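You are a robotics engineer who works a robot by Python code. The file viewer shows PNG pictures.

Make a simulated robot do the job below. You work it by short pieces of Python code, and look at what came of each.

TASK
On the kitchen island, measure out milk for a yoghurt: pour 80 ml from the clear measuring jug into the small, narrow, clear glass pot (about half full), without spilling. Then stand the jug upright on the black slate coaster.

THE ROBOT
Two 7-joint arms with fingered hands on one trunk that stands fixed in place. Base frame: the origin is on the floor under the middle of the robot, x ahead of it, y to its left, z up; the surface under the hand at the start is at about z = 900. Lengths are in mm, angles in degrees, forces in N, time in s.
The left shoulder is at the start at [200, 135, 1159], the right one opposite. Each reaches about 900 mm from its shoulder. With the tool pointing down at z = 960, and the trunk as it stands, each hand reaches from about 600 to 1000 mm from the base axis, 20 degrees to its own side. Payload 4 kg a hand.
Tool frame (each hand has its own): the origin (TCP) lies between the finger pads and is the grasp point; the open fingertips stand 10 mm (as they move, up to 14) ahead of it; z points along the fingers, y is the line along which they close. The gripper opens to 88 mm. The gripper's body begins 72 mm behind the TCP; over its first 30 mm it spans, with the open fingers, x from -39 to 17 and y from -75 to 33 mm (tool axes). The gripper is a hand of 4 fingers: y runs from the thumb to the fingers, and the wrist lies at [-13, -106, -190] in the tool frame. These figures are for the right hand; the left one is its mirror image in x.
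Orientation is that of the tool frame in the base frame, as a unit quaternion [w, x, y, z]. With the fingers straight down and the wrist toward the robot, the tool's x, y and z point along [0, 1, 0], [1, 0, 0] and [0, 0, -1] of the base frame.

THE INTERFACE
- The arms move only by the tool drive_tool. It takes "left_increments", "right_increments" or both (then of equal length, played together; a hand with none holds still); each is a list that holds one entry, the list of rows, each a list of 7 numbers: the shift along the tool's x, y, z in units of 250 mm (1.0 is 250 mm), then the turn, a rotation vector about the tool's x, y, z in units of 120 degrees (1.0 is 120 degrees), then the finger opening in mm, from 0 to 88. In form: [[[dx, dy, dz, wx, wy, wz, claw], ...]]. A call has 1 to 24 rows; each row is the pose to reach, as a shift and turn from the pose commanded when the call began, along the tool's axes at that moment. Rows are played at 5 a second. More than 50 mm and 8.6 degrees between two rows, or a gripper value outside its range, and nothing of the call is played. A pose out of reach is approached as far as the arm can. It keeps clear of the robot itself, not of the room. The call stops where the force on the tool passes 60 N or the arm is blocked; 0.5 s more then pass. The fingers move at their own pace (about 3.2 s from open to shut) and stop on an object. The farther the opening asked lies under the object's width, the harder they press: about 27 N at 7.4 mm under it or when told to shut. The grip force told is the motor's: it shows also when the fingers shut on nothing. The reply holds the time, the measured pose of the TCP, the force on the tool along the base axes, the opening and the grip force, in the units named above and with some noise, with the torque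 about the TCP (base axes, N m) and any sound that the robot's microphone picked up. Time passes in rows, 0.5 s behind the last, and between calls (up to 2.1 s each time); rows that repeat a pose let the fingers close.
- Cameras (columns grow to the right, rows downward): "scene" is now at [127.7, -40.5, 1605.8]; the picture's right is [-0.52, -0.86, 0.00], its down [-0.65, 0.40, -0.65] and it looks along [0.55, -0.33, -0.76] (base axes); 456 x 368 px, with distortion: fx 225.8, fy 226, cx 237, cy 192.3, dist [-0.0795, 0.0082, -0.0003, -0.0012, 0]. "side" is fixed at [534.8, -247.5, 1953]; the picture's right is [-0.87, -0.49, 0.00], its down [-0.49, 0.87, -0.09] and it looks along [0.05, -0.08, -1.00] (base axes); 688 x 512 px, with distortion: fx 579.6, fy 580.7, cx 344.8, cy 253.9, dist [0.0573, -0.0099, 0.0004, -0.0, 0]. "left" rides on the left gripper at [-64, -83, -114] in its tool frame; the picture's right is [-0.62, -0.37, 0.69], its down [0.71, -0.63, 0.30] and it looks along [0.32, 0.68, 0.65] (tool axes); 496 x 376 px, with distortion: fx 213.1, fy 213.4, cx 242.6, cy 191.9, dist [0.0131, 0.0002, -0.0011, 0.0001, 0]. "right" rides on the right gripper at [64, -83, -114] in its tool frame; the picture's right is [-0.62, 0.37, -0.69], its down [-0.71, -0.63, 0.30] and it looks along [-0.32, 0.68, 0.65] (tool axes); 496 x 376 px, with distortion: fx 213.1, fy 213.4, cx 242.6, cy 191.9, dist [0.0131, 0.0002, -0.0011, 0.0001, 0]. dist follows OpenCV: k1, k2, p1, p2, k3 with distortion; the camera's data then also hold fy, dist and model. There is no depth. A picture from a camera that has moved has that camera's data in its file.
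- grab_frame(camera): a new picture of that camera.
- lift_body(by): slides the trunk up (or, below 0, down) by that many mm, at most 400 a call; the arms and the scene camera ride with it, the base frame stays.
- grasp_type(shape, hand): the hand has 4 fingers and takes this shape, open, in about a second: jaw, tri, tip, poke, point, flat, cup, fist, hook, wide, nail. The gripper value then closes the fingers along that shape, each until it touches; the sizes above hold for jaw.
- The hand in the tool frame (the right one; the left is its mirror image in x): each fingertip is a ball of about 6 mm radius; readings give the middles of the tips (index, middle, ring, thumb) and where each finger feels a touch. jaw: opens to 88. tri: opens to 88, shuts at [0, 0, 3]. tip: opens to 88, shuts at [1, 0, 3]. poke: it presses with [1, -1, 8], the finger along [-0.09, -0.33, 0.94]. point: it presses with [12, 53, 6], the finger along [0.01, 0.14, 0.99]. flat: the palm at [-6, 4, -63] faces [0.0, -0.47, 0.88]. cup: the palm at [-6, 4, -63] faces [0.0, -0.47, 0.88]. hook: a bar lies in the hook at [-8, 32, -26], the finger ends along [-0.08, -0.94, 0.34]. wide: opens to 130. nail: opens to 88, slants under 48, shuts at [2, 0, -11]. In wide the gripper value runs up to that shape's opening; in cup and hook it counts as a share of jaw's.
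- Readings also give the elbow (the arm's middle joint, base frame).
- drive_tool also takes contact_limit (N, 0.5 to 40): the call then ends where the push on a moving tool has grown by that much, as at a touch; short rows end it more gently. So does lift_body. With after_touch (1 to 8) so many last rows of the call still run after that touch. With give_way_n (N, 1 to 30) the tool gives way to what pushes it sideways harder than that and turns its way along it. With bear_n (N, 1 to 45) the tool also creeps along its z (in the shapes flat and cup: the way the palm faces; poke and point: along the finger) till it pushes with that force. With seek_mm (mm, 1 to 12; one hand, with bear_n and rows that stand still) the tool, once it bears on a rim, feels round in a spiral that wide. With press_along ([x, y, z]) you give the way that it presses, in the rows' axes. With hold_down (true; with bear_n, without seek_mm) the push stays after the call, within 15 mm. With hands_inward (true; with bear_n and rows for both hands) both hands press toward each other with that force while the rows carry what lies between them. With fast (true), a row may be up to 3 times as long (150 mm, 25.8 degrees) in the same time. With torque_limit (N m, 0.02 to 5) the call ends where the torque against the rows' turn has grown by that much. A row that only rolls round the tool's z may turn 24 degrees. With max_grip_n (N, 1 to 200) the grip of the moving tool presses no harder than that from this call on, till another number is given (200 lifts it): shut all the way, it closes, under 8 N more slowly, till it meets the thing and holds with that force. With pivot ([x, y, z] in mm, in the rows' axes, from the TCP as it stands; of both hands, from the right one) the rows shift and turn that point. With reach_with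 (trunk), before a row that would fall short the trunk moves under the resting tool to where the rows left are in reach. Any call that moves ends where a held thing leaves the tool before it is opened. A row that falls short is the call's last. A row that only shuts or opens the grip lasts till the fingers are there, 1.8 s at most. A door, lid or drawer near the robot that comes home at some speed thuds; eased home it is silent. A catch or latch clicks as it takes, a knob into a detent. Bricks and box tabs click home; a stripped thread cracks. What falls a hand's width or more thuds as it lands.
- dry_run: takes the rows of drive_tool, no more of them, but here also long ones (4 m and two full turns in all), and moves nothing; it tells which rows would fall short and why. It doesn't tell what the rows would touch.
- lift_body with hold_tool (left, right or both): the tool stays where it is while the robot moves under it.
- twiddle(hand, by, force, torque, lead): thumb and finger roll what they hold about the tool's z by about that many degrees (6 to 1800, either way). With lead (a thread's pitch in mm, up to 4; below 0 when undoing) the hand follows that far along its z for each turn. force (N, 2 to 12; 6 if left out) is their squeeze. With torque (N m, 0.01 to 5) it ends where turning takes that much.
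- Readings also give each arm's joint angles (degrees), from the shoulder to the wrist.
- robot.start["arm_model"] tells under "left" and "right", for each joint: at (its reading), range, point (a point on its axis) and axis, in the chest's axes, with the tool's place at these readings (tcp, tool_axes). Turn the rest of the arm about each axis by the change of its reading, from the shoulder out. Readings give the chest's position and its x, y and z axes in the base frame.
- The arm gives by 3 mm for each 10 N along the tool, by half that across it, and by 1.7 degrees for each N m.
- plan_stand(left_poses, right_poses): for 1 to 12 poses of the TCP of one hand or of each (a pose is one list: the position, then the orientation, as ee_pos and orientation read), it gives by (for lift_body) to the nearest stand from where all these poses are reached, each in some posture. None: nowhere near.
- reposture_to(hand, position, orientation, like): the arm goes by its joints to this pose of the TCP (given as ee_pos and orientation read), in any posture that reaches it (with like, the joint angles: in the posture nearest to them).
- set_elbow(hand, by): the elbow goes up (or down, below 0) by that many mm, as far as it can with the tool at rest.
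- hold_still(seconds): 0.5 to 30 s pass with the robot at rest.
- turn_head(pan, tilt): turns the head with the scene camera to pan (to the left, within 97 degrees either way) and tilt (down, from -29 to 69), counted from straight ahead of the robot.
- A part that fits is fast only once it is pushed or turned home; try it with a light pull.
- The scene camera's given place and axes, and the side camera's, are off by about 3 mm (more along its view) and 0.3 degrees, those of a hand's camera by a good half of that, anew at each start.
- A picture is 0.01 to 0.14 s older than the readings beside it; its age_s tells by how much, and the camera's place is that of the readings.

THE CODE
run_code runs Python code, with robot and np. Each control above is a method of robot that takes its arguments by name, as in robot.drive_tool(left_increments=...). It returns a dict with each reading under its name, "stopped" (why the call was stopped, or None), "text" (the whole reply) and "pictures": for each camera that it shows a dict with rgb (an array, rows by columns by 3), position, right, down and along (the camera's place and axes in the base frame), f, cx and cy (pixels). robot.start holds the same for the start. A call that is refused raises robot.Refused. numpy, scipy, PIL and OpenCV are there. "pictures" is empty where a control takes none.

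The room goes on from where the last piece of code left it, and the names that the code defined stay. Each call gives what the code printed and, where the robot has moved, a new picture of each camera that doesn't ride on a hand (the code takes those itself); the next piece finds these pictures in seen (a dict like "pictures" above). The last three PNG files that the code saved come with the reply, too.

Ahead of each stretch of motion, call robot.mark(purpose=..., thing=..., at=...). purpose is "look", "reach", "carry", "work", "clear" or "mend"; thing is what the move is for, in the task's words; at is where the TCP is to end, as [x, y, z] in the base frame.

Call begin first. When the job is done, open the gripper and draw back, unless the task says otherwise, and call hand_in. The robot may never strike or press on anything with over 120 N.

Request:
begin()

```text
The code runs in /workdir/runs/start0.
t: 0.0
left_ee_pos: [595.6, -47.3, 1242.9]
left_orientation: [0.0, 0.707, 0.707, 0.0]
left_ft_force: [0.0, -0.4, 0.4]
left_ft_torque: [0.03, 0.02, 0.0]
left_finger_gap: 87.5
left_finger_force: 0.0
left_shape: jaw
left_fingertips: [[-4.9, 49.2, 2.8], [9.0, 49.2, 3.5], [23.7, 50.1, 0.5], [0.1, -51.0, 1.1]]
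left_joint angles: [-27.6, -2.0, 2.6, 114.2, -29.0, 38.4, 48.5]
left_elbow: [221.7, 122.7, 1522.0]
right_ee_pos: [408.2, -488.0, 1256.5]
right_orientation: [0.0, 0.707, 0.707, -0.001]
right_ft_force: [0.7, 0.8, -0.8]
right_ft_torque: [-0.02, 0.02, 0.0]
right_finger_gap: 87.7
right_finger_force: 0.1
right_shape: jaw
right_fingertips: [[5.1, 48.9, 2.2], [-9.5, 50.3, 3.3], [-23.3, 50.2, -0.4], [0.5, -49.9, 0.9]]
right_joint angles: [74.0, 4.3, -0.6, 104.4, 39.4, 66.0, -89.5]
right_elbow: [216.8, -197.4, 1517.8]
trunk travel left (down, up): [-614.0, 156.0]
chest position: [200.5, -0.1, 1159.4]
chest axes: [[1.0, 0.0, -0.0011], [0.0, 1.0, 0.0003], [0.0011, -0.0003, 1.0]]
head pan, tilt: [-31.1, 49.8]
at 0 s; pictures: scene, side
```

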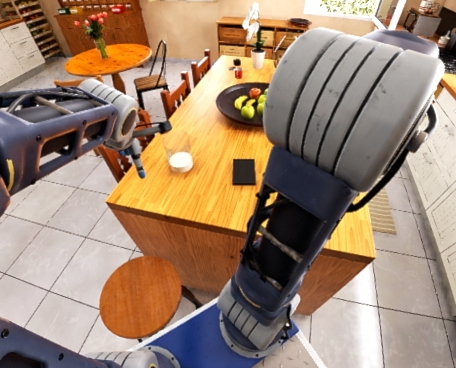

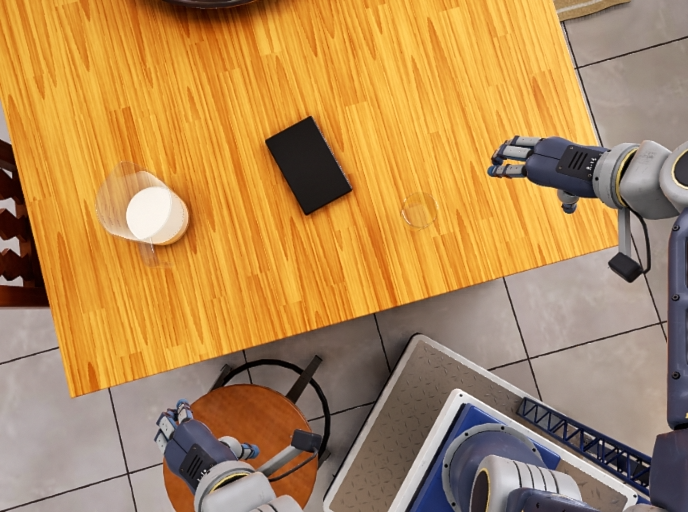

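```python
import numpy as np, cv2, json
from PIL import Image
print({k:(v if k not in('pictures','text') else '...') for k,v in robot.start.items()})
P=robot.start['pictures']
for k,v in P.items():
    print(k,{a:b for a,b in v.items() if a!='rgb'})
def save(img,name,box=None,s=3):
    a=img if box is None else img[box[1]:box[3],box[0]:box[2]]
    Image.fromarray(np.ascontiguousarray(a).astype(np.uint8)).resize((int(a.shape[1]*s),int(a.shape[0]*s)),Image.BICUBIC).save(name)
save(P['side']['rgb'],'a.png',(70,130,230,290),6)
save(P['side']['rgb'],'b.png',(250,100,470,260),5)
save(P['scene']['rgb'],'c.png',(100,60,330,240),5)
```

```text
{'stopped': None, 'text': '...', 't': 0.0, 'left_ee_pos': [595.6, -47.3, 1242.9], 'left_orientation': [0.0, 0.707, 0.707, 0.0], 'left_ft_force': [0.0, -0.4, 0.4], 'left_ft_torque': [0.03, 0.02, 0.0], 'left_finger_gap': 87.5, 'left_finger_force': 0.0, 'left_shape': 'jaw', 'left_fingertips': [[-4.9, 49.2, 2.8], [9.0, 49.2, 3.5], [23.7, 50.1, 0.5], [0.1, -51.0, 1.1]], 'left_joint angles': [-27.6, -2.0, 2.6, 114.2, -29.0, 38.4, 48.5], 'left_elbow': [221.7, 122.7, 1522.0], 'right_ee_pos': [408.2, -488.0, 1256.5], 'right_orientation': [0.0, 0.707, 0.707, -0.001], 'right_ft_force': [0.7, 0.8, -0.8], 'right_ft_torque': [-0.02, 0.02, 0.0], 'right_finger_gap': 87.7, 'right_finger_force': 0.1, 'right_shape': 'jaw', 'right_fingertips': [[5.1, 48.9, 2.2], [-9.5, 50.3, 3.3], [-23.3, 50.2, -0.4], [0.5, -49.9, 0.9]], 'right_joint angles': [74.0, 4.3, -0.6, 104.4, 39.4, 66.0, -89.5], 'right_elbow': [216.8, -197.4, 1517.8], 'trunk travel left (down, up)': [-614.0, 156.0], 'chest position': [200.5, -0.1, 1159.4], 'chest axes': [[1.0, 0.0, -0.0011], [0.0, 1.0, 0.0003], [0.0011, -0.0003, 1.0]], 'head pan, tilt': [-31.1, 49.8], 'pictures': '...', 'arm_model': {'left':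 {'at': [-27.57, -1.98, 2.63, 114.19, -29.03, 38.41, 48.48], 'range': [[-124.0, 124.0], [-84.0, 118.0], [-147.0, 147.0], [2.0, 147.0], [-164.0, 164.0], [-115.0, 115.0], [-172.0, 172.0]], 'point': [[-1.1, 135.3, -149.6], [-1.2, 135.4, 0.4], [-4.6, 137.2, 108.5], [19.3, 122.7, 361.9], [113.3, 68.0, 357.7], [287.3, -33.1, 275.7], [329.5, -33.1, 219.9]], 'axis': [[-0.0011, 0.0003, 1.0], [0.4628, 0.8865, 0.0002], [0.0317, -0.0163, -0.9994], [0.503, 0.8643, 0.0018], [-0.8009, 0.4653, 0.377], [0.5975, 0.663, 0.451], [-0.6027, 0.0002, 0.798]], 'slides': [False, False, False, False, False, False, False], 'tcp': [393.4, -45.8, 86.0], 'tool_axes': [[0.0, 1.0, -0.0003], [1.0, 0.0, 0.0011], [0.0011, -0.0003, -1.0]]}, 'right': {'at': [74.04, 4.3, -0.64, 104.39, 39.42, 66.02, -89.54], 'range': [[-124.0, 124.0], [-84.0, 118.0], [-147.0, 147.0], [2.0, 147.0], [-164.0, 164.0], [-115.0, 115.0], [-172.0, 172.0]], 'point': [[-1.1, -134.7, -149.5], [-1.2, -134.6, 0.5], [0.9, -142.4, 108.4], [15.6, -196.1, 357.2], [44.3, -301.0, 359.5], [98.7, -499.5, 290.0], [140.9, -499.6, 234.1]], 'axis': [[0.0011, -0.0003, -1.0], [0.9615, 0.275, 0.0009], [0.0196, -0.0718, 0.9972], [0.9645, 0.2643, 0.0001], [0.2504, -0.9138, -0.3199], [0.7986, 0.0082, 0.6018], [0.6018, -0.0003, -0.7987]], 'slides': [False, False, False, False, False, False, False], 'tcp': [204.6, -487.0, 100.2], 'tool_axes': [[0.0001, 1.0, -0.0003], [1.0, -0.0001, 0.0], [0.0, -0.0003, -1.0]]}}}
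scene {'position': array([ 127.7,  -40.5, 1605.8]), 'right': array([-5.172e-01, -8.559e-01,  3.000e-04]), 'down': array([-0.6542,  0.3951, -0.645 ]), 'along': array([ 0.5519, -0.3337, -0.7642]), 'f': 225.8, 'cx': 237.0, 'cy': 192.3, 'fy': 226.0, 'dist': array([-0.0795,  0.0082, -0.0003, -0.0012,  0.    ]), 'model': 'radial', 'age_s': 0.095}
right {'position': array([ 326. , -422.6, 1372. ]), 'right': array([ 0.3691, -0.6197,  0.6926]), 'down': array([-0.631 , -0.7143, -0.3028]), 'along': array([ 0.6824, -0.3253, -0.6546]), 'f': 213.1, 'cx': 242.6, 'cy': 191.9, 'fy': 213.4, 'dist': array([ 0.0131,  0.0002, -0.0011,  0.0001,  0.    ]), 'model': 'radial', 'age_s': 0.088}
left {'position': array([ 513.2, -111.7, 1356.9]), 'right': array([-0.3694, -0.6193, -0.6928]), 'down': array([-0.6295,  0.7152, -0.3037]), 'along': array([ 0.6836,  0.3238, -0.6541]), 'f': 213.1, 'cx': 242.6, 'cy': 191.9, 'fy': 213.4, 'dist': array([ 0.0131,  0.0002, -0.0011,  0.0001,  0.    ]), 'model': 'radial', 'age_s': 0.067}
side {'position': array([ 534.8, -247.5, 1953. ]), 'right': array([-0.8706, -0.492 ,  0.    ]), 'down': array([-0.4898,  0.8667, -0.0944]), 'along': array([ 0.0464, -0.0822, -0.9955]), 'f': 579.6, 'cx': 344.8, 'cy': 253.9, 'fy': 580.7, 'dist': array([ 0.0573, -0.0099,  0.0004, -0.    ,  0.    ]), 'model': 'radial', 'age_s': 0.092}
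at 0 s; pictures: a.png, b.png, c.png
```

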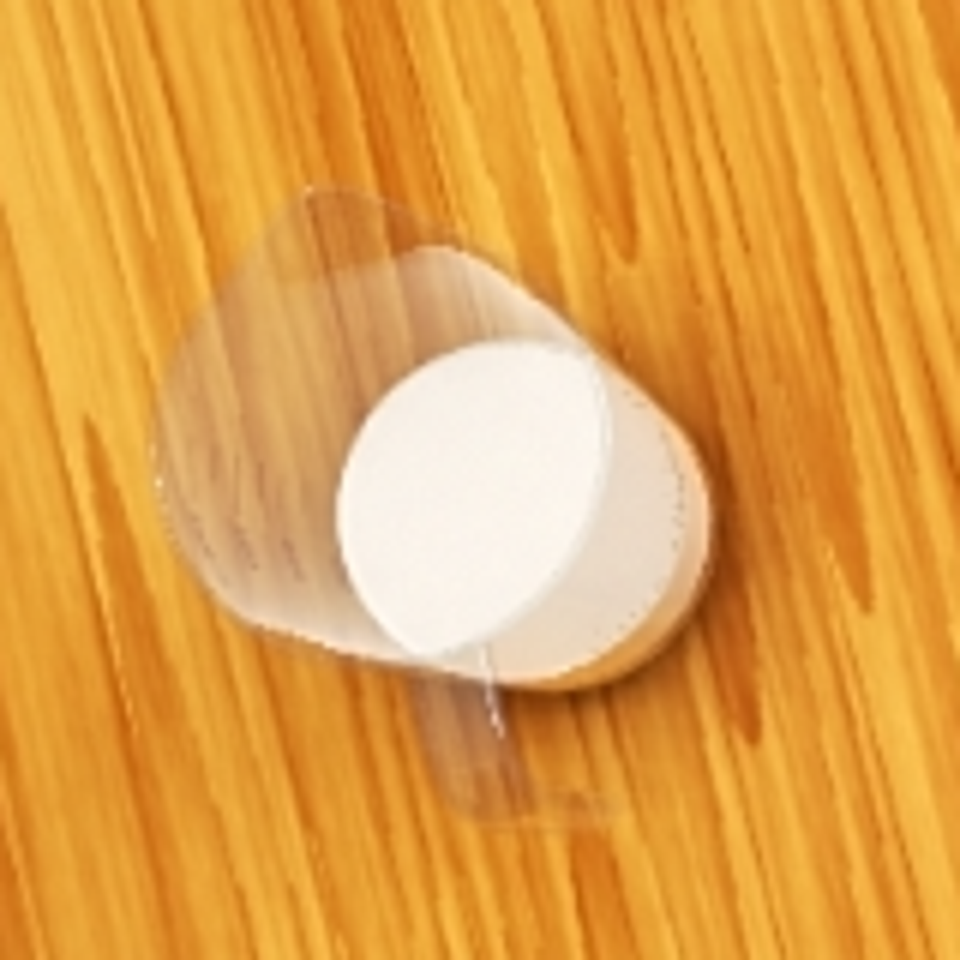

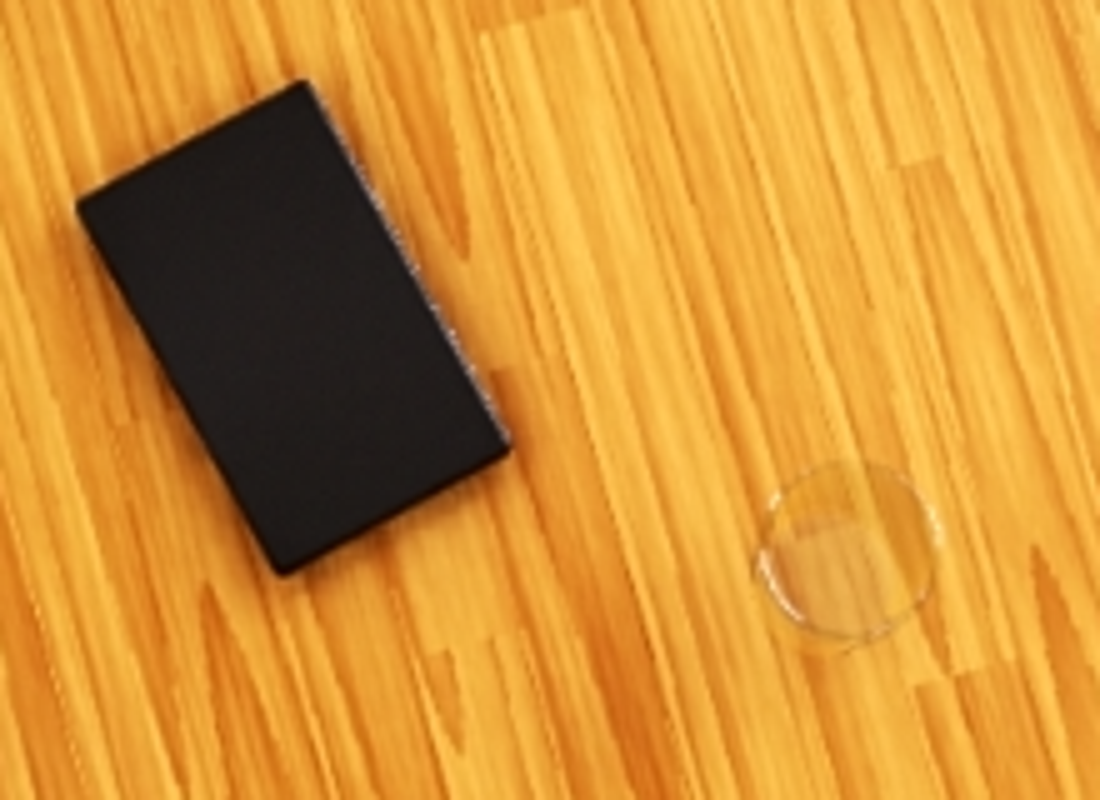

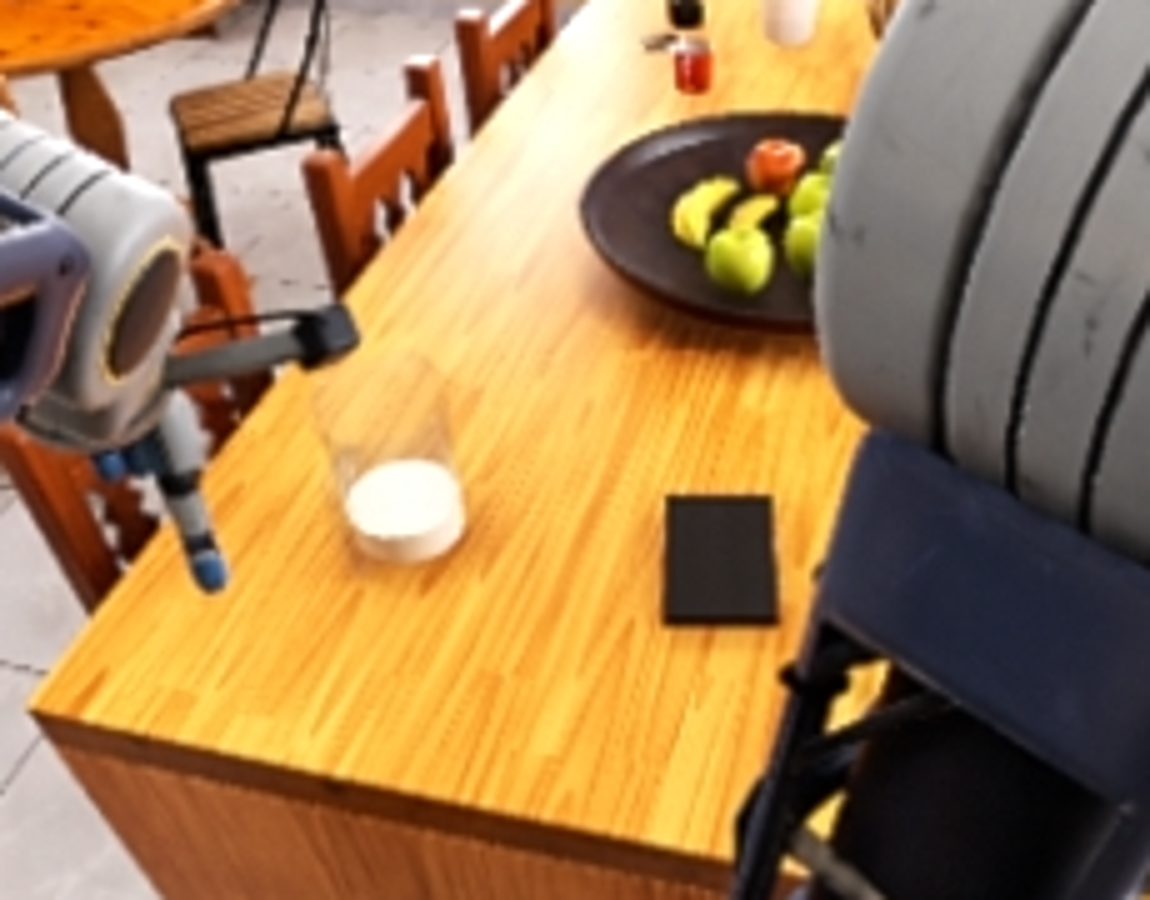

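```python
def grab(cam,n=1):
    ims=[];
    for i in range(n):
        r=robot.grab_frame(camera=cam); p=r['pictures'][cam]; ims.append(p['rgb'].astype(float))
    p=dict(p); p['rgb']=np.mean(ims,0); p['t']=r.get('t'); p['std']=np.std(ims,0).mean()
    return p
def Kof(p): return np.array([[p['f'],0,p['cx']],[0,p.get('fy',p['f']),p['cy']],[0,0,1.]])
def Rof(p):
    R=np.array([p['right'],p['down'],p['along']],float); u,s,vt=np.linalg.svd(R); return u@vt
def proj(p,X):
    X=np.atleast_2d(np.array(X,float)); Xc=(X-np.array(p['position']))@Rof(p).T
    uv,_=cv2.projectPoints(Xc.reshape(-1,1,3),np.zeros(3),np.zeros(3),Kof(p),np.array(p['dist'],float)); return uv.reshape(-1,2)
def ray(p,uv):
    n=cv2.undistortPoints(np.array(uv,float).reshape(-1,1,2),Kof(p),np.array(p['dist'],float)).reshape(-1,2)
    d=np.c_[n,np.ones(len(n))]@Rof(p); return d/np.linalg.norm(d,axis=1,keepdims=True)
def onz(p,uv,z):
    d=ray(p,uv); o=np.array(p['position']); return o+d*((z-o[2])/d[:,2:3])
def tri(obs):
    A=np.zeros((3,3));b=np.zeros(3)
    for p,uv in obs:
        d=ray(p,uv)[0];M=np.eye(3)-np.outer(d,d);A+=M;b+=M@np.array(p['position'])
    X=np.linalg.solve(A,b); return X,[np.round(proj(p,X)[0]-np.array(uv),2) for p,uv in obs]
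G={c:grab(c,6) for c in ['scene','side','left','right']}
print([(G[c]['t'],G[c]['std']) for c in G])
save(G['left']['rgb'],'a.png',None,2.5)
save(G['right']['rgb'],'b.png',None,2.5)
save(G['side']['rgb'],'c.png',None,2)
```

```text
[(None, np.float64(0.6750368188755713)), (None, np.float64(0.6584310078248097)), (None, np.float64(4.678943473566196)), (None, np.float64(5.698406825865073))]
at 0 s; pictures: a.png, b.png, c.png
```

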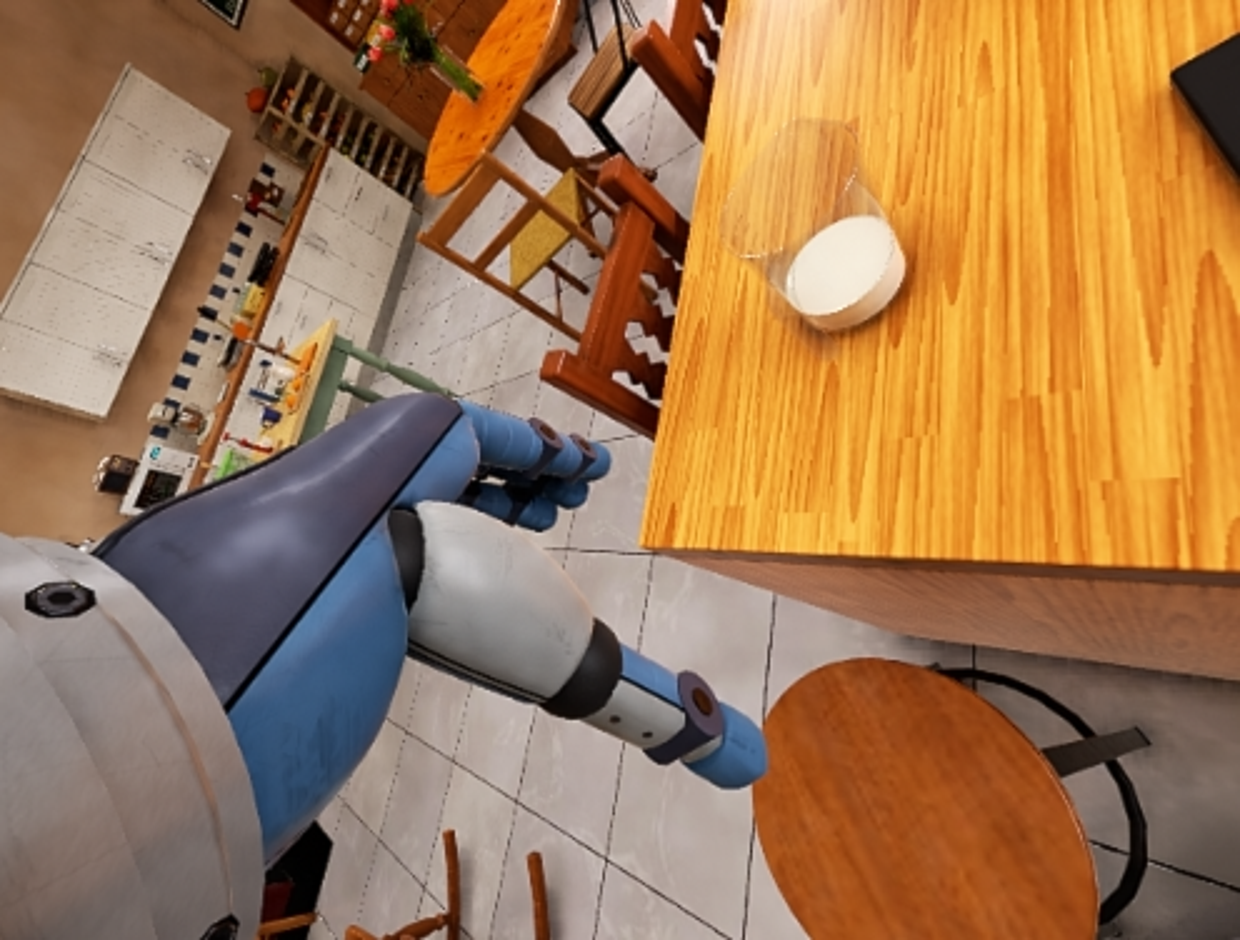

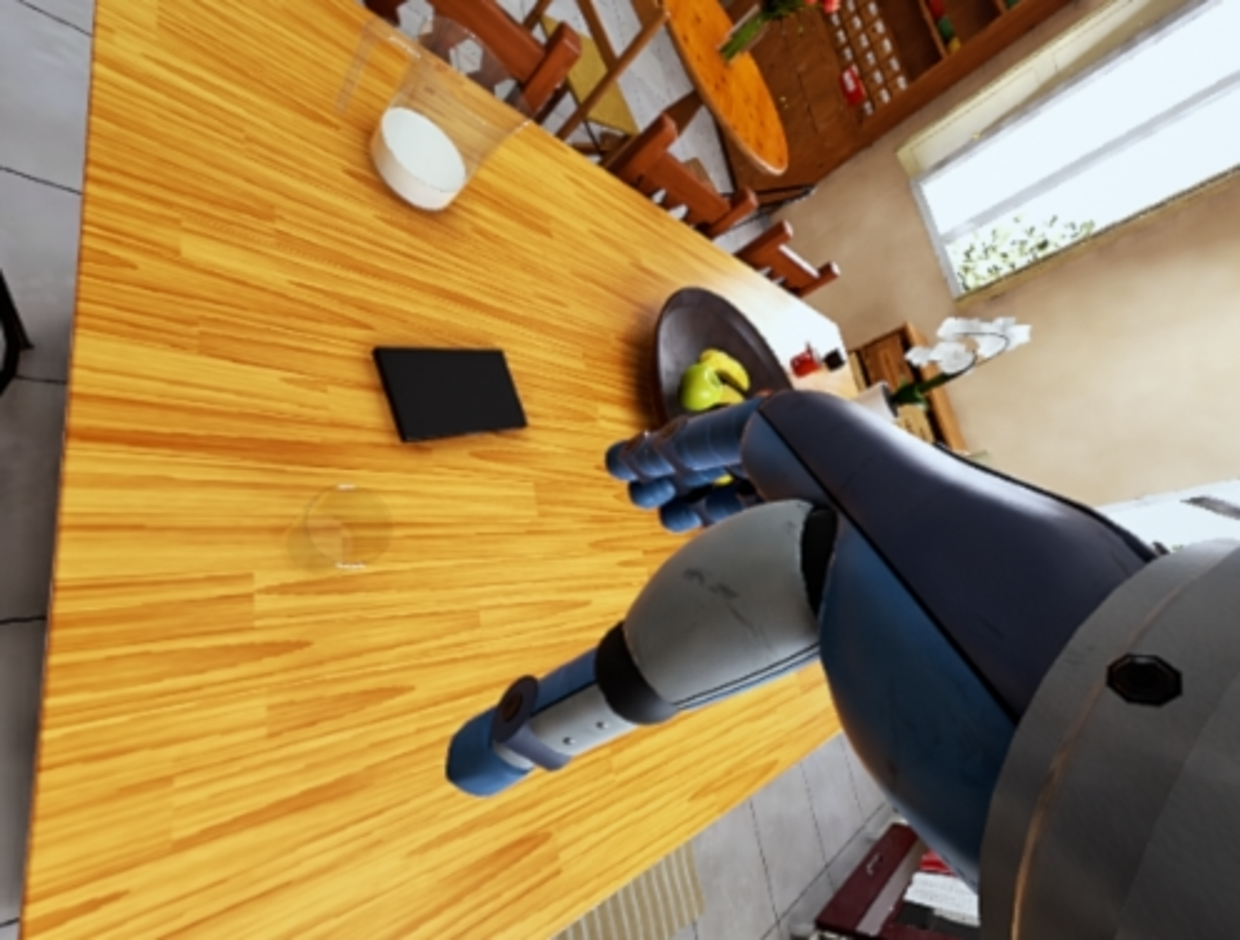

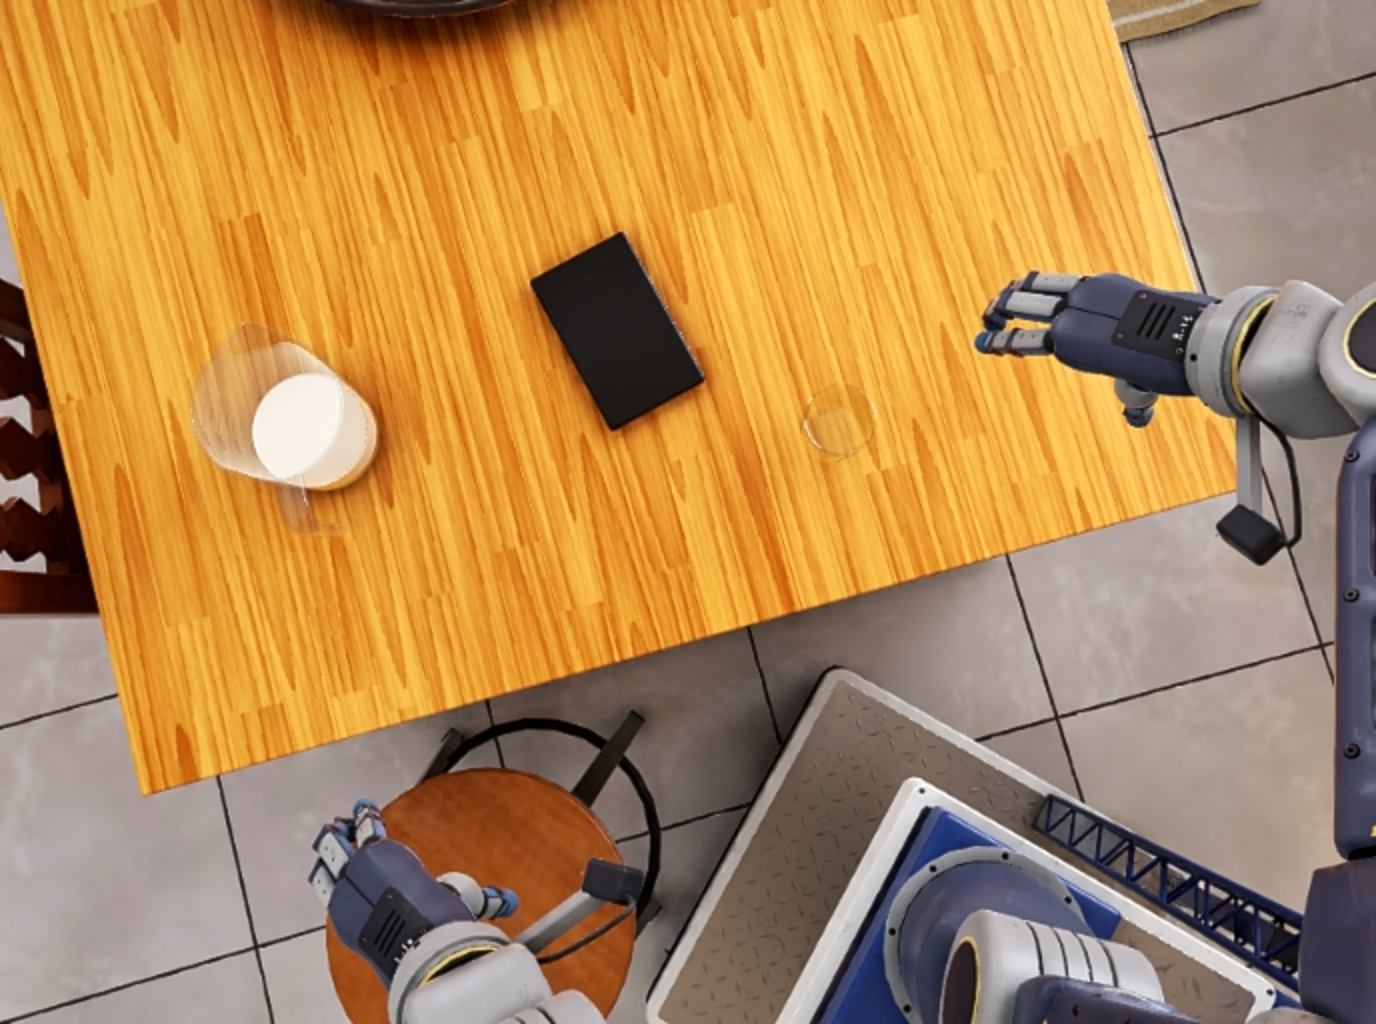

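```python
G={c:grab(c,24 if c in('left','right') else 6) for c in ['scene','side','left','right']}
from PIL import ImageDraw
def crop(p,name,box,s=8,curves=None,pts=None,enh=None,tick=10):
    img=p['rgb'] if isinstance(p,dict) else p
    a=np.array(img[box[1]:box[3],box[0]:box[2]],float)
    if enh=='b':
        g=a[...,2]/(a[...,0]+5); lo,hi=np.percentile(g,1),np.percentile(g,92); g=np.clip((g-lo)/(hi-lo),0,1)*255; a=np.dstack([g]*3)
    elif callable(enh): a=enh(a)
    im=Image.fromarray(np.clip(a,0,255).astype(np.uint8)).resize((int(a.shape[1]*s),int(a.shape[0]*s)),Image.BICUBIC)
    d=ImageDraw.Draw(im)
    T=lambda uv:((uv[0]-box[0]+.5)*s,(uv[1]-box[1]+.5)*s)
    for u in range((box[0]//tick+1)*tick,box[2],tick):
        x=T((u,0))[0]; d.line([(x,0),(x,8)],fill=(0,0,255)); d.text((x+2,8),str(u),fill=(0,0,255))
    for v in range((box[1]//tick+1)*tick,box[3],tick):
        y=T((0,v))[1]; d.line([(0,y),(8,y)],fill=(0,0,255)); d.text((10,y-4),str(v),fill=(0,0,255))
    cols=[(0,0,255),(0,170,0),(255,0,0),(200,0,200),(0,200,200),(0,0,0)]
    for i,c in enumerate(curves or []):
        for q in proj(p,c):
            x,y=T(q); d.ellipse([x-1,y-1,x+1,y+1],fill=cols[i%6])
    for q in (pts if pts is not None else []):
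        x,y=T(q); d.ellipse([x-2,y-2,x+2,y+2],outline=(0,255,255))
    im.save(name); return im
crop(G['left'],'a.png',(275,35,375,155),9)
crop(G['right'],'b.png',(122,0,232,95),10)
crop(G['right'],'c.png',(100,180,175,245),14)
```

```text
at 0 s; pictures: a.png, b.png, c.png
```

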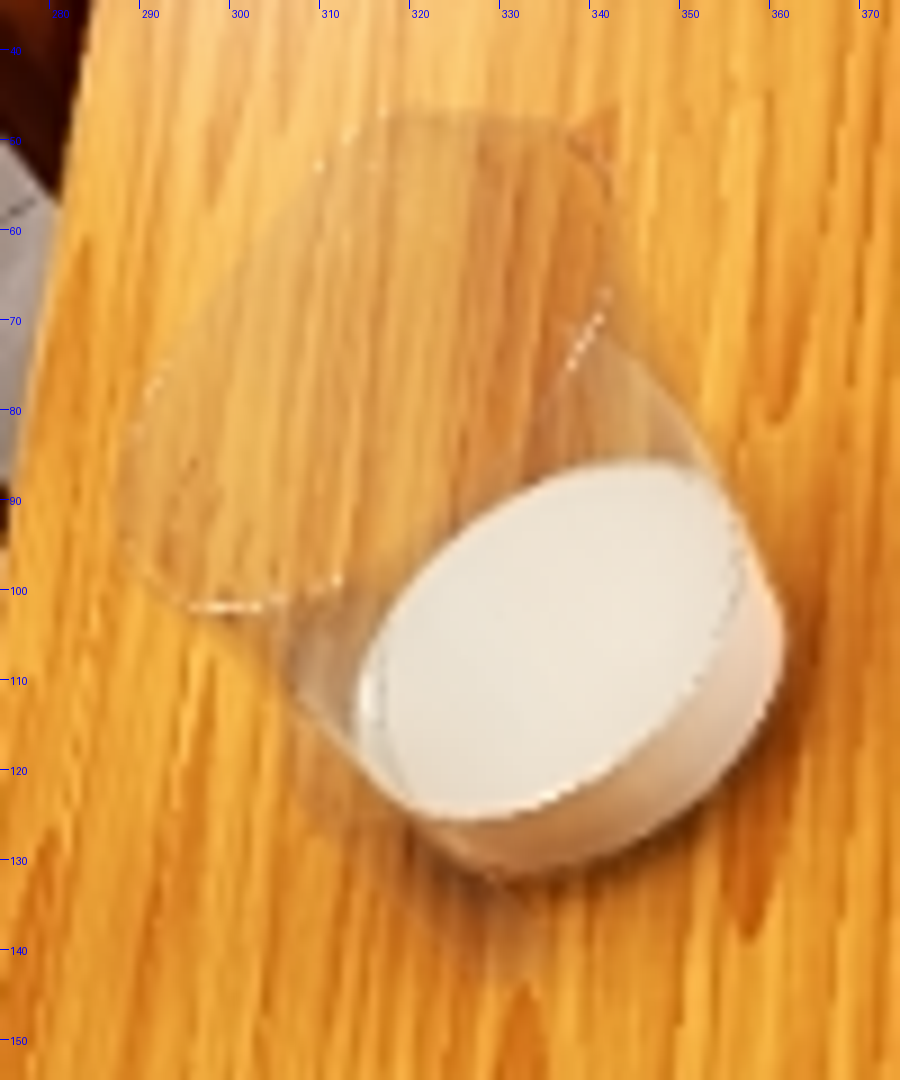

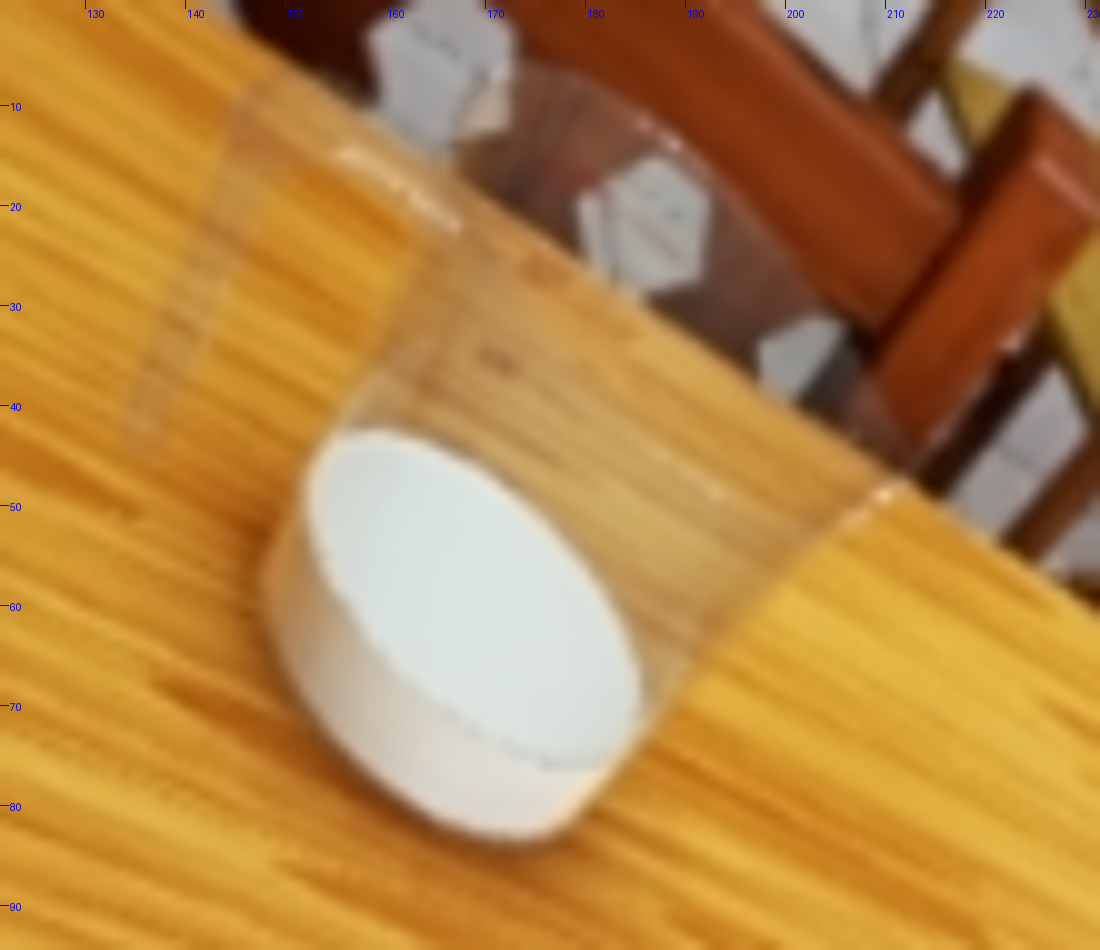

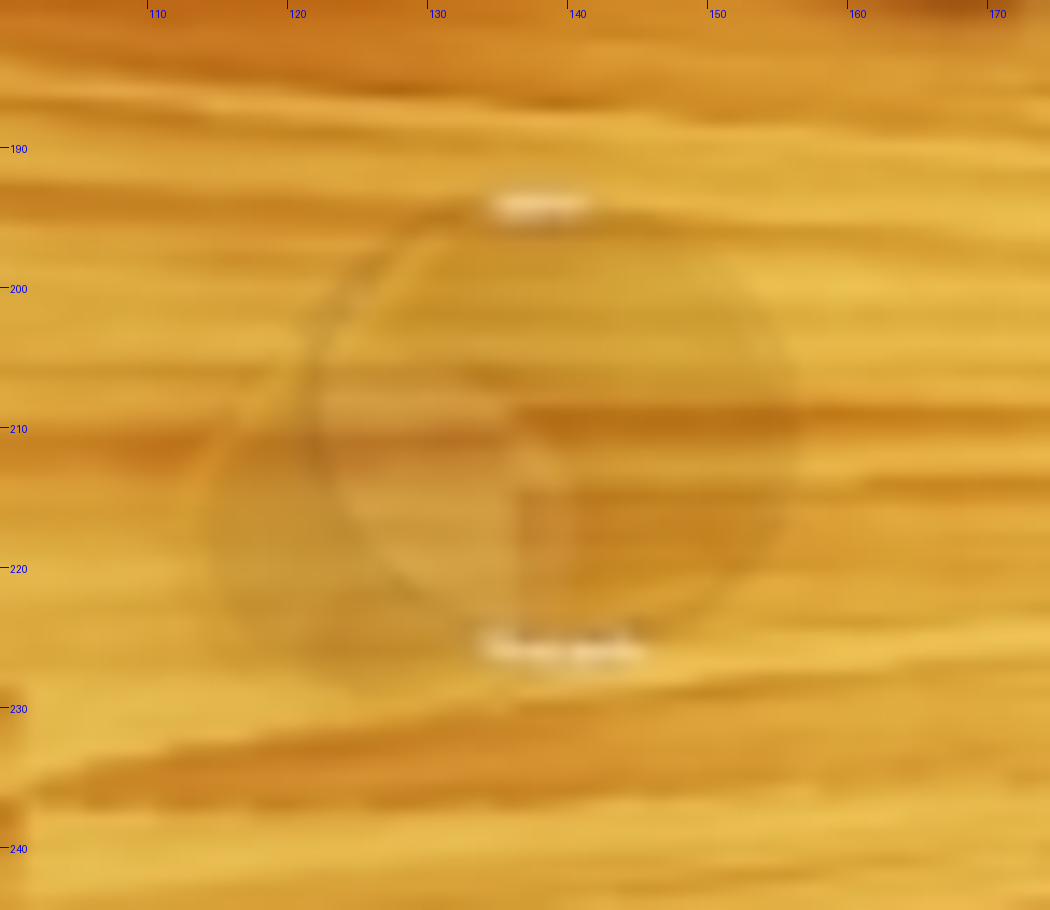

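```python
from scipy.spatial.transform import Rotation as Ro
from scipy.optimize import least_squares
def rect(p,z,x0=150,x1=1150,y0=-850,y1=100,res=1.0):
    xs=np.arange(x0,x1,res); ys=np.arange(y0,y1,res)
    X,Y=np.meshgrid(xs,ys); Pw=np.c_[X.ravel(),Y.ravel(),np.full(X.size,z)]
    uv=projf(p,Pw).reshape(X.shape+(2,)).astype(np.float32)
    return cv2.remap(p['rgb'].astype(np.float32),uv[...,0],uv[...,1],cv2.INTER_CUBIC)
def projf(p,X):
    Xc=(np.atleast_2d(X)-np.array(p['position']))@Rof(p).T
    zc=np.where(Xc[:,2]>1,Xc[:,2],1e-3)
    x=Xc[:,0]/zc;y=Xc[:,1]/zc;k1,k2,p1,p2,k3=p['dist'];r2=np.minimum(x*x+y*y,4)
    c=1+k1*r2+k2*r2*r2
    xd=x*c+2*p1*x*y+p2*(r2+2*x*x);yd=y*c+p1*(r2+2*y*y)+2*p2*x*y
    return np.c_[p['f']*xd+p['cx'],p['fy']*yd+p['cy']]
proj=projf
# coaster corners
cs={'side':[(265.2,140.2),(311,115.8),(352,189),(306.2,214)],'right':[(200.5,139.3),(210.3,170),(161,176.5),(149.5,138.7)]}
for i in range(4):
    print(tri([(G['side'],cs['side'][i]),(G['right'],cs['right'][i])]))
print(tri([(G['side'],(71,397.5)),(G['left'],(256,218.7)),(G['scene'],(105.5,201.7))]))
Rr={c:rect(G[c],900) for c in G}
im=np.vstack([np.hstack([Rr['side'],Rr['scene']]),np.hstack([Rr['left'],Rr['right']])])
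save(np.clip(im,0,255),'a.png',None,0.7)
```

```text
(array([ 811.29823966, -441.2132701 ,  917.67223206]), [array([-0.21,  0.68]), array([0.38, 0.25])])
(array([ 762.66702102, -523.5309147 ,  912.08892486]), [array([-0.23,  0.54]), array([0.3 , 0.21])])
(array([ 630.41942595, -442.95259898,  906.92547258]), [array([-0.16,  0.62]), array([0.45, 0.23])])
(array([ 679.23400893, -360.63945653,  914.06320968]), [array([-0.1 ,  0.78]), array([0.59, 0.29])])
(array([886.09309632, 131.75908666, 882.95353075]), [array([-2.13,  1.11]), array([-0.23,  0.83]), array([ 1.36, -0.23])])
at 0 s; pictures: a.png
```

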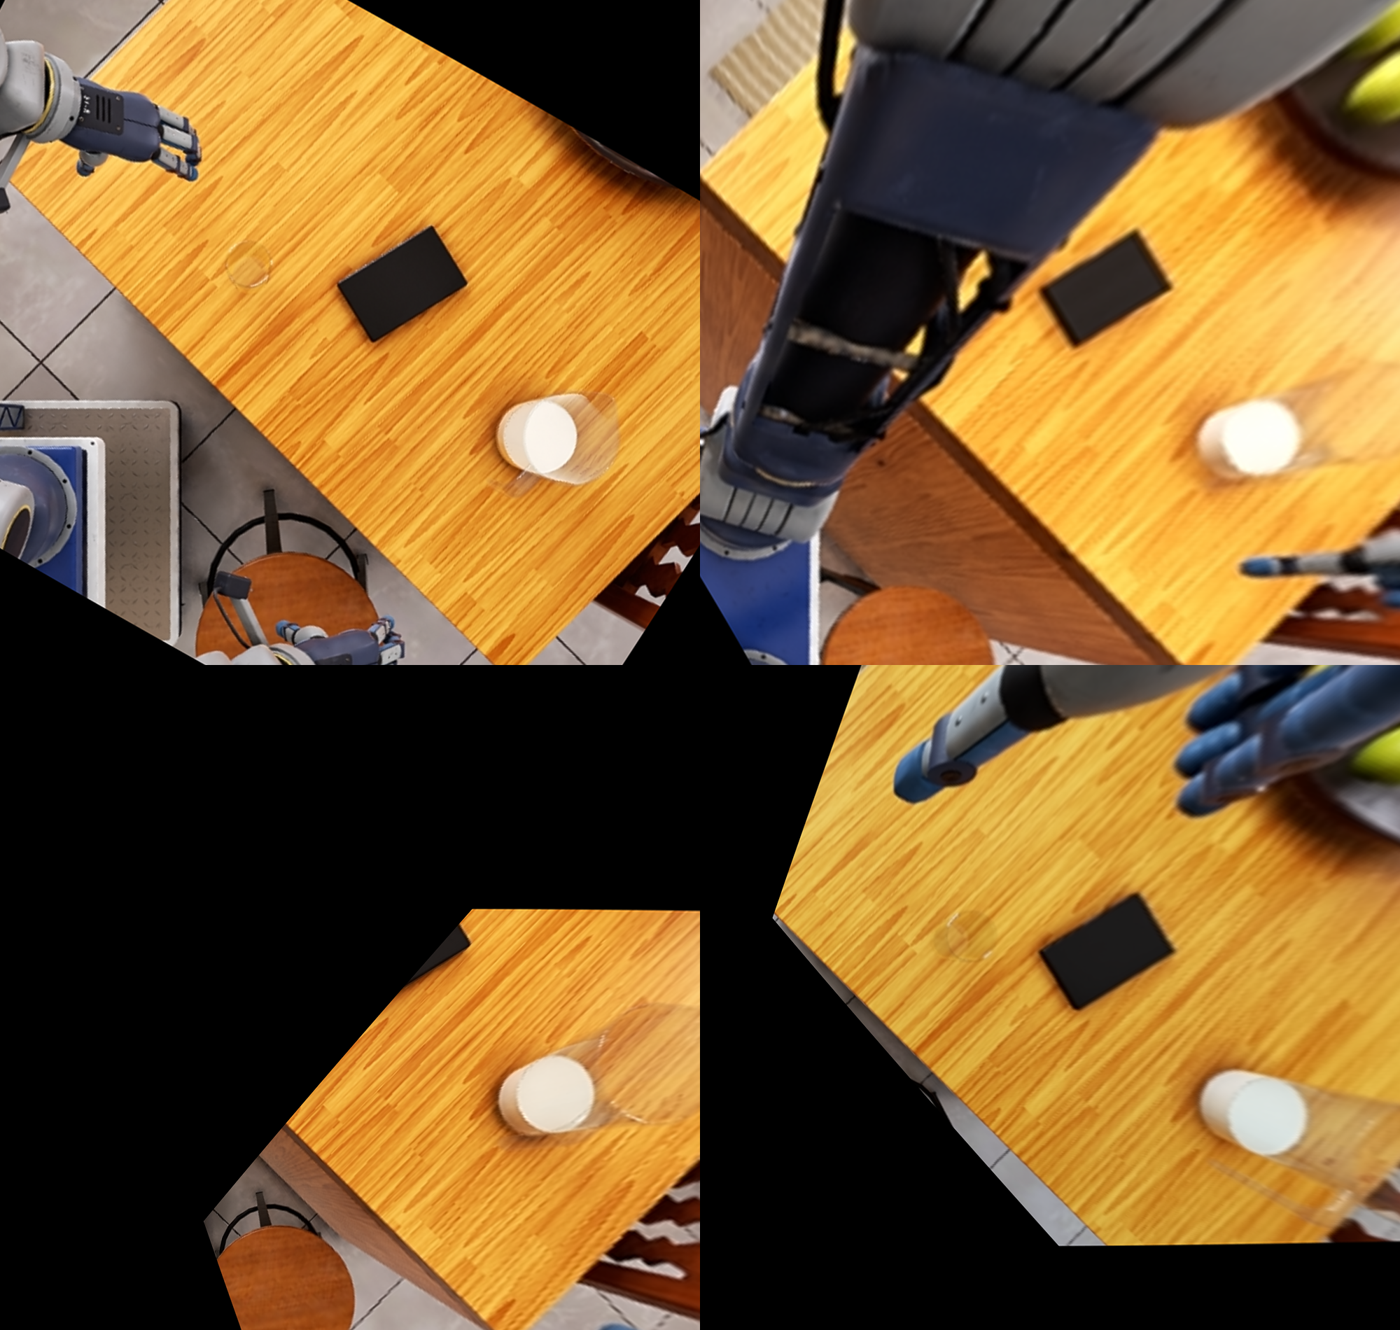

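```python
def hp(a,s1=1.2,s2=6):
    g=np.log(np.clip(a[...,1],10,255)).astype(np.float32); return cv2.GaussianBlur(g,(0,0),s1)-cv2.GaussianBlur(g,(0,0),s2)
def woodmask(a):
    return (a[...,0]>150)&(a[...,1]>90)&(a[...,2]<0.62*a[...,0])
def table_in(x,y):
    # near edge: through (886,132) and about (160,-590)
    return ((x-886)*0.705-(y-132)*0.709>25)&((x-886)*0.709+(y-132)*0.705<-25)
def matches(pa,pb,z=900,w=30,sr=14,step=35,thr=0.6,x0=150,y0=-850):
    A=rect(pa,z);B=rect(pb,z);a=hp(A);b=hp(B);m=woodmask(A)&woodmask(B);out=[]
    for yy in range(w+sr,a.shape[0]-w-sr,step):
        for xx in range(w+sr,a.shape[1]-w-sr,step):
            if not table_in(xx+x0-25,yy+y0+25): continue
            if m[yy-w-6:yy+w+6,xx-w-6:xx+w+6].mean()<0.99: continue
            r=cv2.matchTemplate(b[yy-w-sr:yy+w+sr,xx-w-sr:xx+w+sr],a[yy-w:yy+w,xx-w:xx+w],cv2.TM_CCOEFF_NORMED)
            _,mx,_,(i,j)=cv2.minMaxLoc(r)
            if mx<thr or i in(0,2*sr) or j in(0,2*sr): continue
            q=r[j-1:j+2,i-1:i+2];g=np.array([q[1,2]-q[1,0],q[2,1]-q[0,1]])/2
            H=np.array([[q[1,2]+q[1,0]-2*q[1,1],(q[2,2]+q[0,0]-q[0,2]-q[2,0])/4],[0,q[2,1]+q[0,1]-2*q[1,1]]]);H[1,0]=H[0,1]
            d=-np.linalg.solve(H,g)
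            if np.abs(d).max()>1.5: continue
            Xa=[xx+x0,yy+y0,z];Xb=[xx+x0+i-sr+d[0],yy+y0+j-sr+d[1],z]
            out.append((proj(pa,Xa)[0],proj(pb,Xb)[0],mx,Xa,np.array(Xb)-Xa))
    return out
M={c:matches(G['side'],G[c]) for c in['scene','left','right']}
for c in M: print(c,len(M[c]),np.median([m[4] for m in M[c]],0),np.std([m[4] for m in M[c]],0))
def adj(p,v):
    q=dict(p);R=Rof(p);q['position']=np.array(p['position'])+v[:3]@R
    R2=Ro.from_rotvec(np.radians(v[3:6])).as_matrix()@R;q['right'],q['down'],q['along']=R2;return q
cams=['side','scene','left','right']
def res(v):
    C={c:adj(G[c],v[1+6*i:7+6*i]) for i,c in enumerate(cams)};r=[]
    for c in M:
        if not M[c]: continue
        X=onz(C['side'],[m[0] for m in M[c]],v[0]); r.append(((proj(C[c],X)-np.array([m[1] for m in M[c]]))/0.3).ravel())
    for i,c in enumerate(cams):
        s=np.array([2,2,4,.2,.2,.2])*(1 if i<2 else .65); r.append(v[1+6*i:7+6*i]/s)
    return np.concatenate(r)
S=least_squares(res,np.r_[900,np.zeros(24)],loss='soft_l1')
print(S.x[0],S.x[1:].reshape(4,6).round(2),np.median(np.abs(S.fun))*0.3, np.sqrt(np.linalg.inv(S.jac.T@S.jac)[0,0]))
CAL={c:S.x[1+6*i:7+6*i] for i,c in enumerate(cams)}
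C={c:adj(G[c],CAL[c]) for c in cams}; ZT=S.x[0]
```

```text
scene 102 [-0.51227319 10.69770508  0.        ] [2.41924925 2.05949722 0.        ]
left 99 [0.07156506 0.01253948 0.        ] [1.73959215 1.82845689 0.        ]
right 195 [1.05302552 2.75038211 0.        ] [1.63875732 1.46785451 0.        ]
901.7136225223713 [[-2.73 -0.28 -0.26  0.19 -0.29  0.09]
 [ 1.71 -1.92  4.32  0.01 -0.39 -0.1 ]
 [-0.25  1.43 -0.78  0.14 -0.16 -0.05]
 [-0.09  0.4  -0.01  0.16  0.18  0.03]] 0.06657105901163618 3.028658015091635
at 0 s; pictures: none, as the robot has not moved
```

```python
def circ(c,r,n=72):
    t=np.linspace(0,2*np.pi,n,endpoint=False); return np.c_[c[0]+r*np.cos(t),c[1]+r*np.sin(t),np.full(n,c[2])]
def fitcirc(obs,x0):
    def f(v):
        r=[]
        for p,uv in obs:
            X=onz(p,uv,v[2]); r.append(np.hypot(X[:,0]-v[0],X[:,1]-v[1])-v[3])
        return np.concatenate(r)
    s=least_squares(f,x0,loss='soft_l1'); return s.x.round(1),np.abs(s.fun).mean().round(2)
def px(pts,box,s): return np.array(pts,float)/s+np.array(box[:2])-.5
bl=(275,35);br=(122,0);bs=(70,130)
milk=[(C['left'],px([(357,710),(385,630),(460,540),(550,480),(640,461),(710,485),(742,555),(722,640),(660,722),(560,795),(460,820),(390,795)],bl,9)),
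(C['right'],px([(306,495),(325,445),(375,428),(450,450),(540,520),(612,612),(641,700),(620,755),(560,768),(480,737),(390,662),(330,580)],br,10)),
(C['side'],px([(337,520),(365,425),(430,362),(510,338),(590,352),(655,420),(681,500),(660,590),(600,657),(380,627)],bs,6))]
print('milk',fitcirc(milk,[920,-230,940,52]))
bot=[(C['left'],px([(786,645),(765,725),(700,800),(620,852),(530,877),(470,868)],bl,9)),
(C['right'],px([(264,590),(280,665),(330,745),(410,810),(500,841),(560,830)],br,10)),
(C['side'],px([(711,525),(695,595),(650,655),(570,689),(700,465)],bs,6))]
print('bottom',fitcirc(bot,[920,-230,905,52]))
rim=[(C['left'],px([(228,608),(335,582),(585,345),(607,295),(350,135),(320,165),(155,385),(118,490),(150,575)],bl,9)),
(C['right'],px([(660,130),(530,66),(715,493),(780,235)],br,10)),
(C['side'],px([(158,483),(160,390),(195,570),(260,627),(420,660),(520,615),(590,520),(608,420)],bs,6))]
print('rim',fitcirc(rim,[920,-230,1040,58]))
print('spout',tri([(C['left'],px([(612,110)],bl,9)[0]),(C['right'],px([(912,478)],br,10)[0]),(C['side'],px([(312,186)],bs,6)[0])]))
prim=[(C['right'],px([(540,205),(565,650),(802,430),(760,290),(690,228),(745,570),(312,420),(345,290),(400,583)],(100,180),14)),
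(C['side'],px([(762,560),(775,497),(935,520),(790,617),(880,632),(850,460),(900,470),(928,585)],(250,100),5))]
print('pot rim',fitcirc(prim,[500,-460,970,30]))
crop(C['side'],'a.png',(392,183,448,239),18)
crop(C['side'],'b.png',(85,150,205,280),8,enh='b')
crop(C['right'],'c.png',(122,0,232,95),10,enh=lambda a:np.dstack([np.clip((a[...,2]-0.42*a[...,1]+20)*5,0,255)]*3))
```

```text
milk (array([ 902.8, -225.1,  938.6,   50. ]), np.float64(0.6))
bottom (array([ 903. , -225.7,  903.2,   48.7]), np.float64(0.5))
rim (array([ 902.3, -229.1, 1047.7,   59.8]), np.float64(1.33))
spout (array([ 934.6971931 , -286.75654769, 1040.98542994]), [array([-16.31,  -0.99]), array([-1.77,  4.29]), array([15.08,  0.63])])
pot rim (array([ 504. , -457. ,  971.4,   30.8]), np.float64(0.59))
at 0 s; pictures: a.png, b.png, c.png
```

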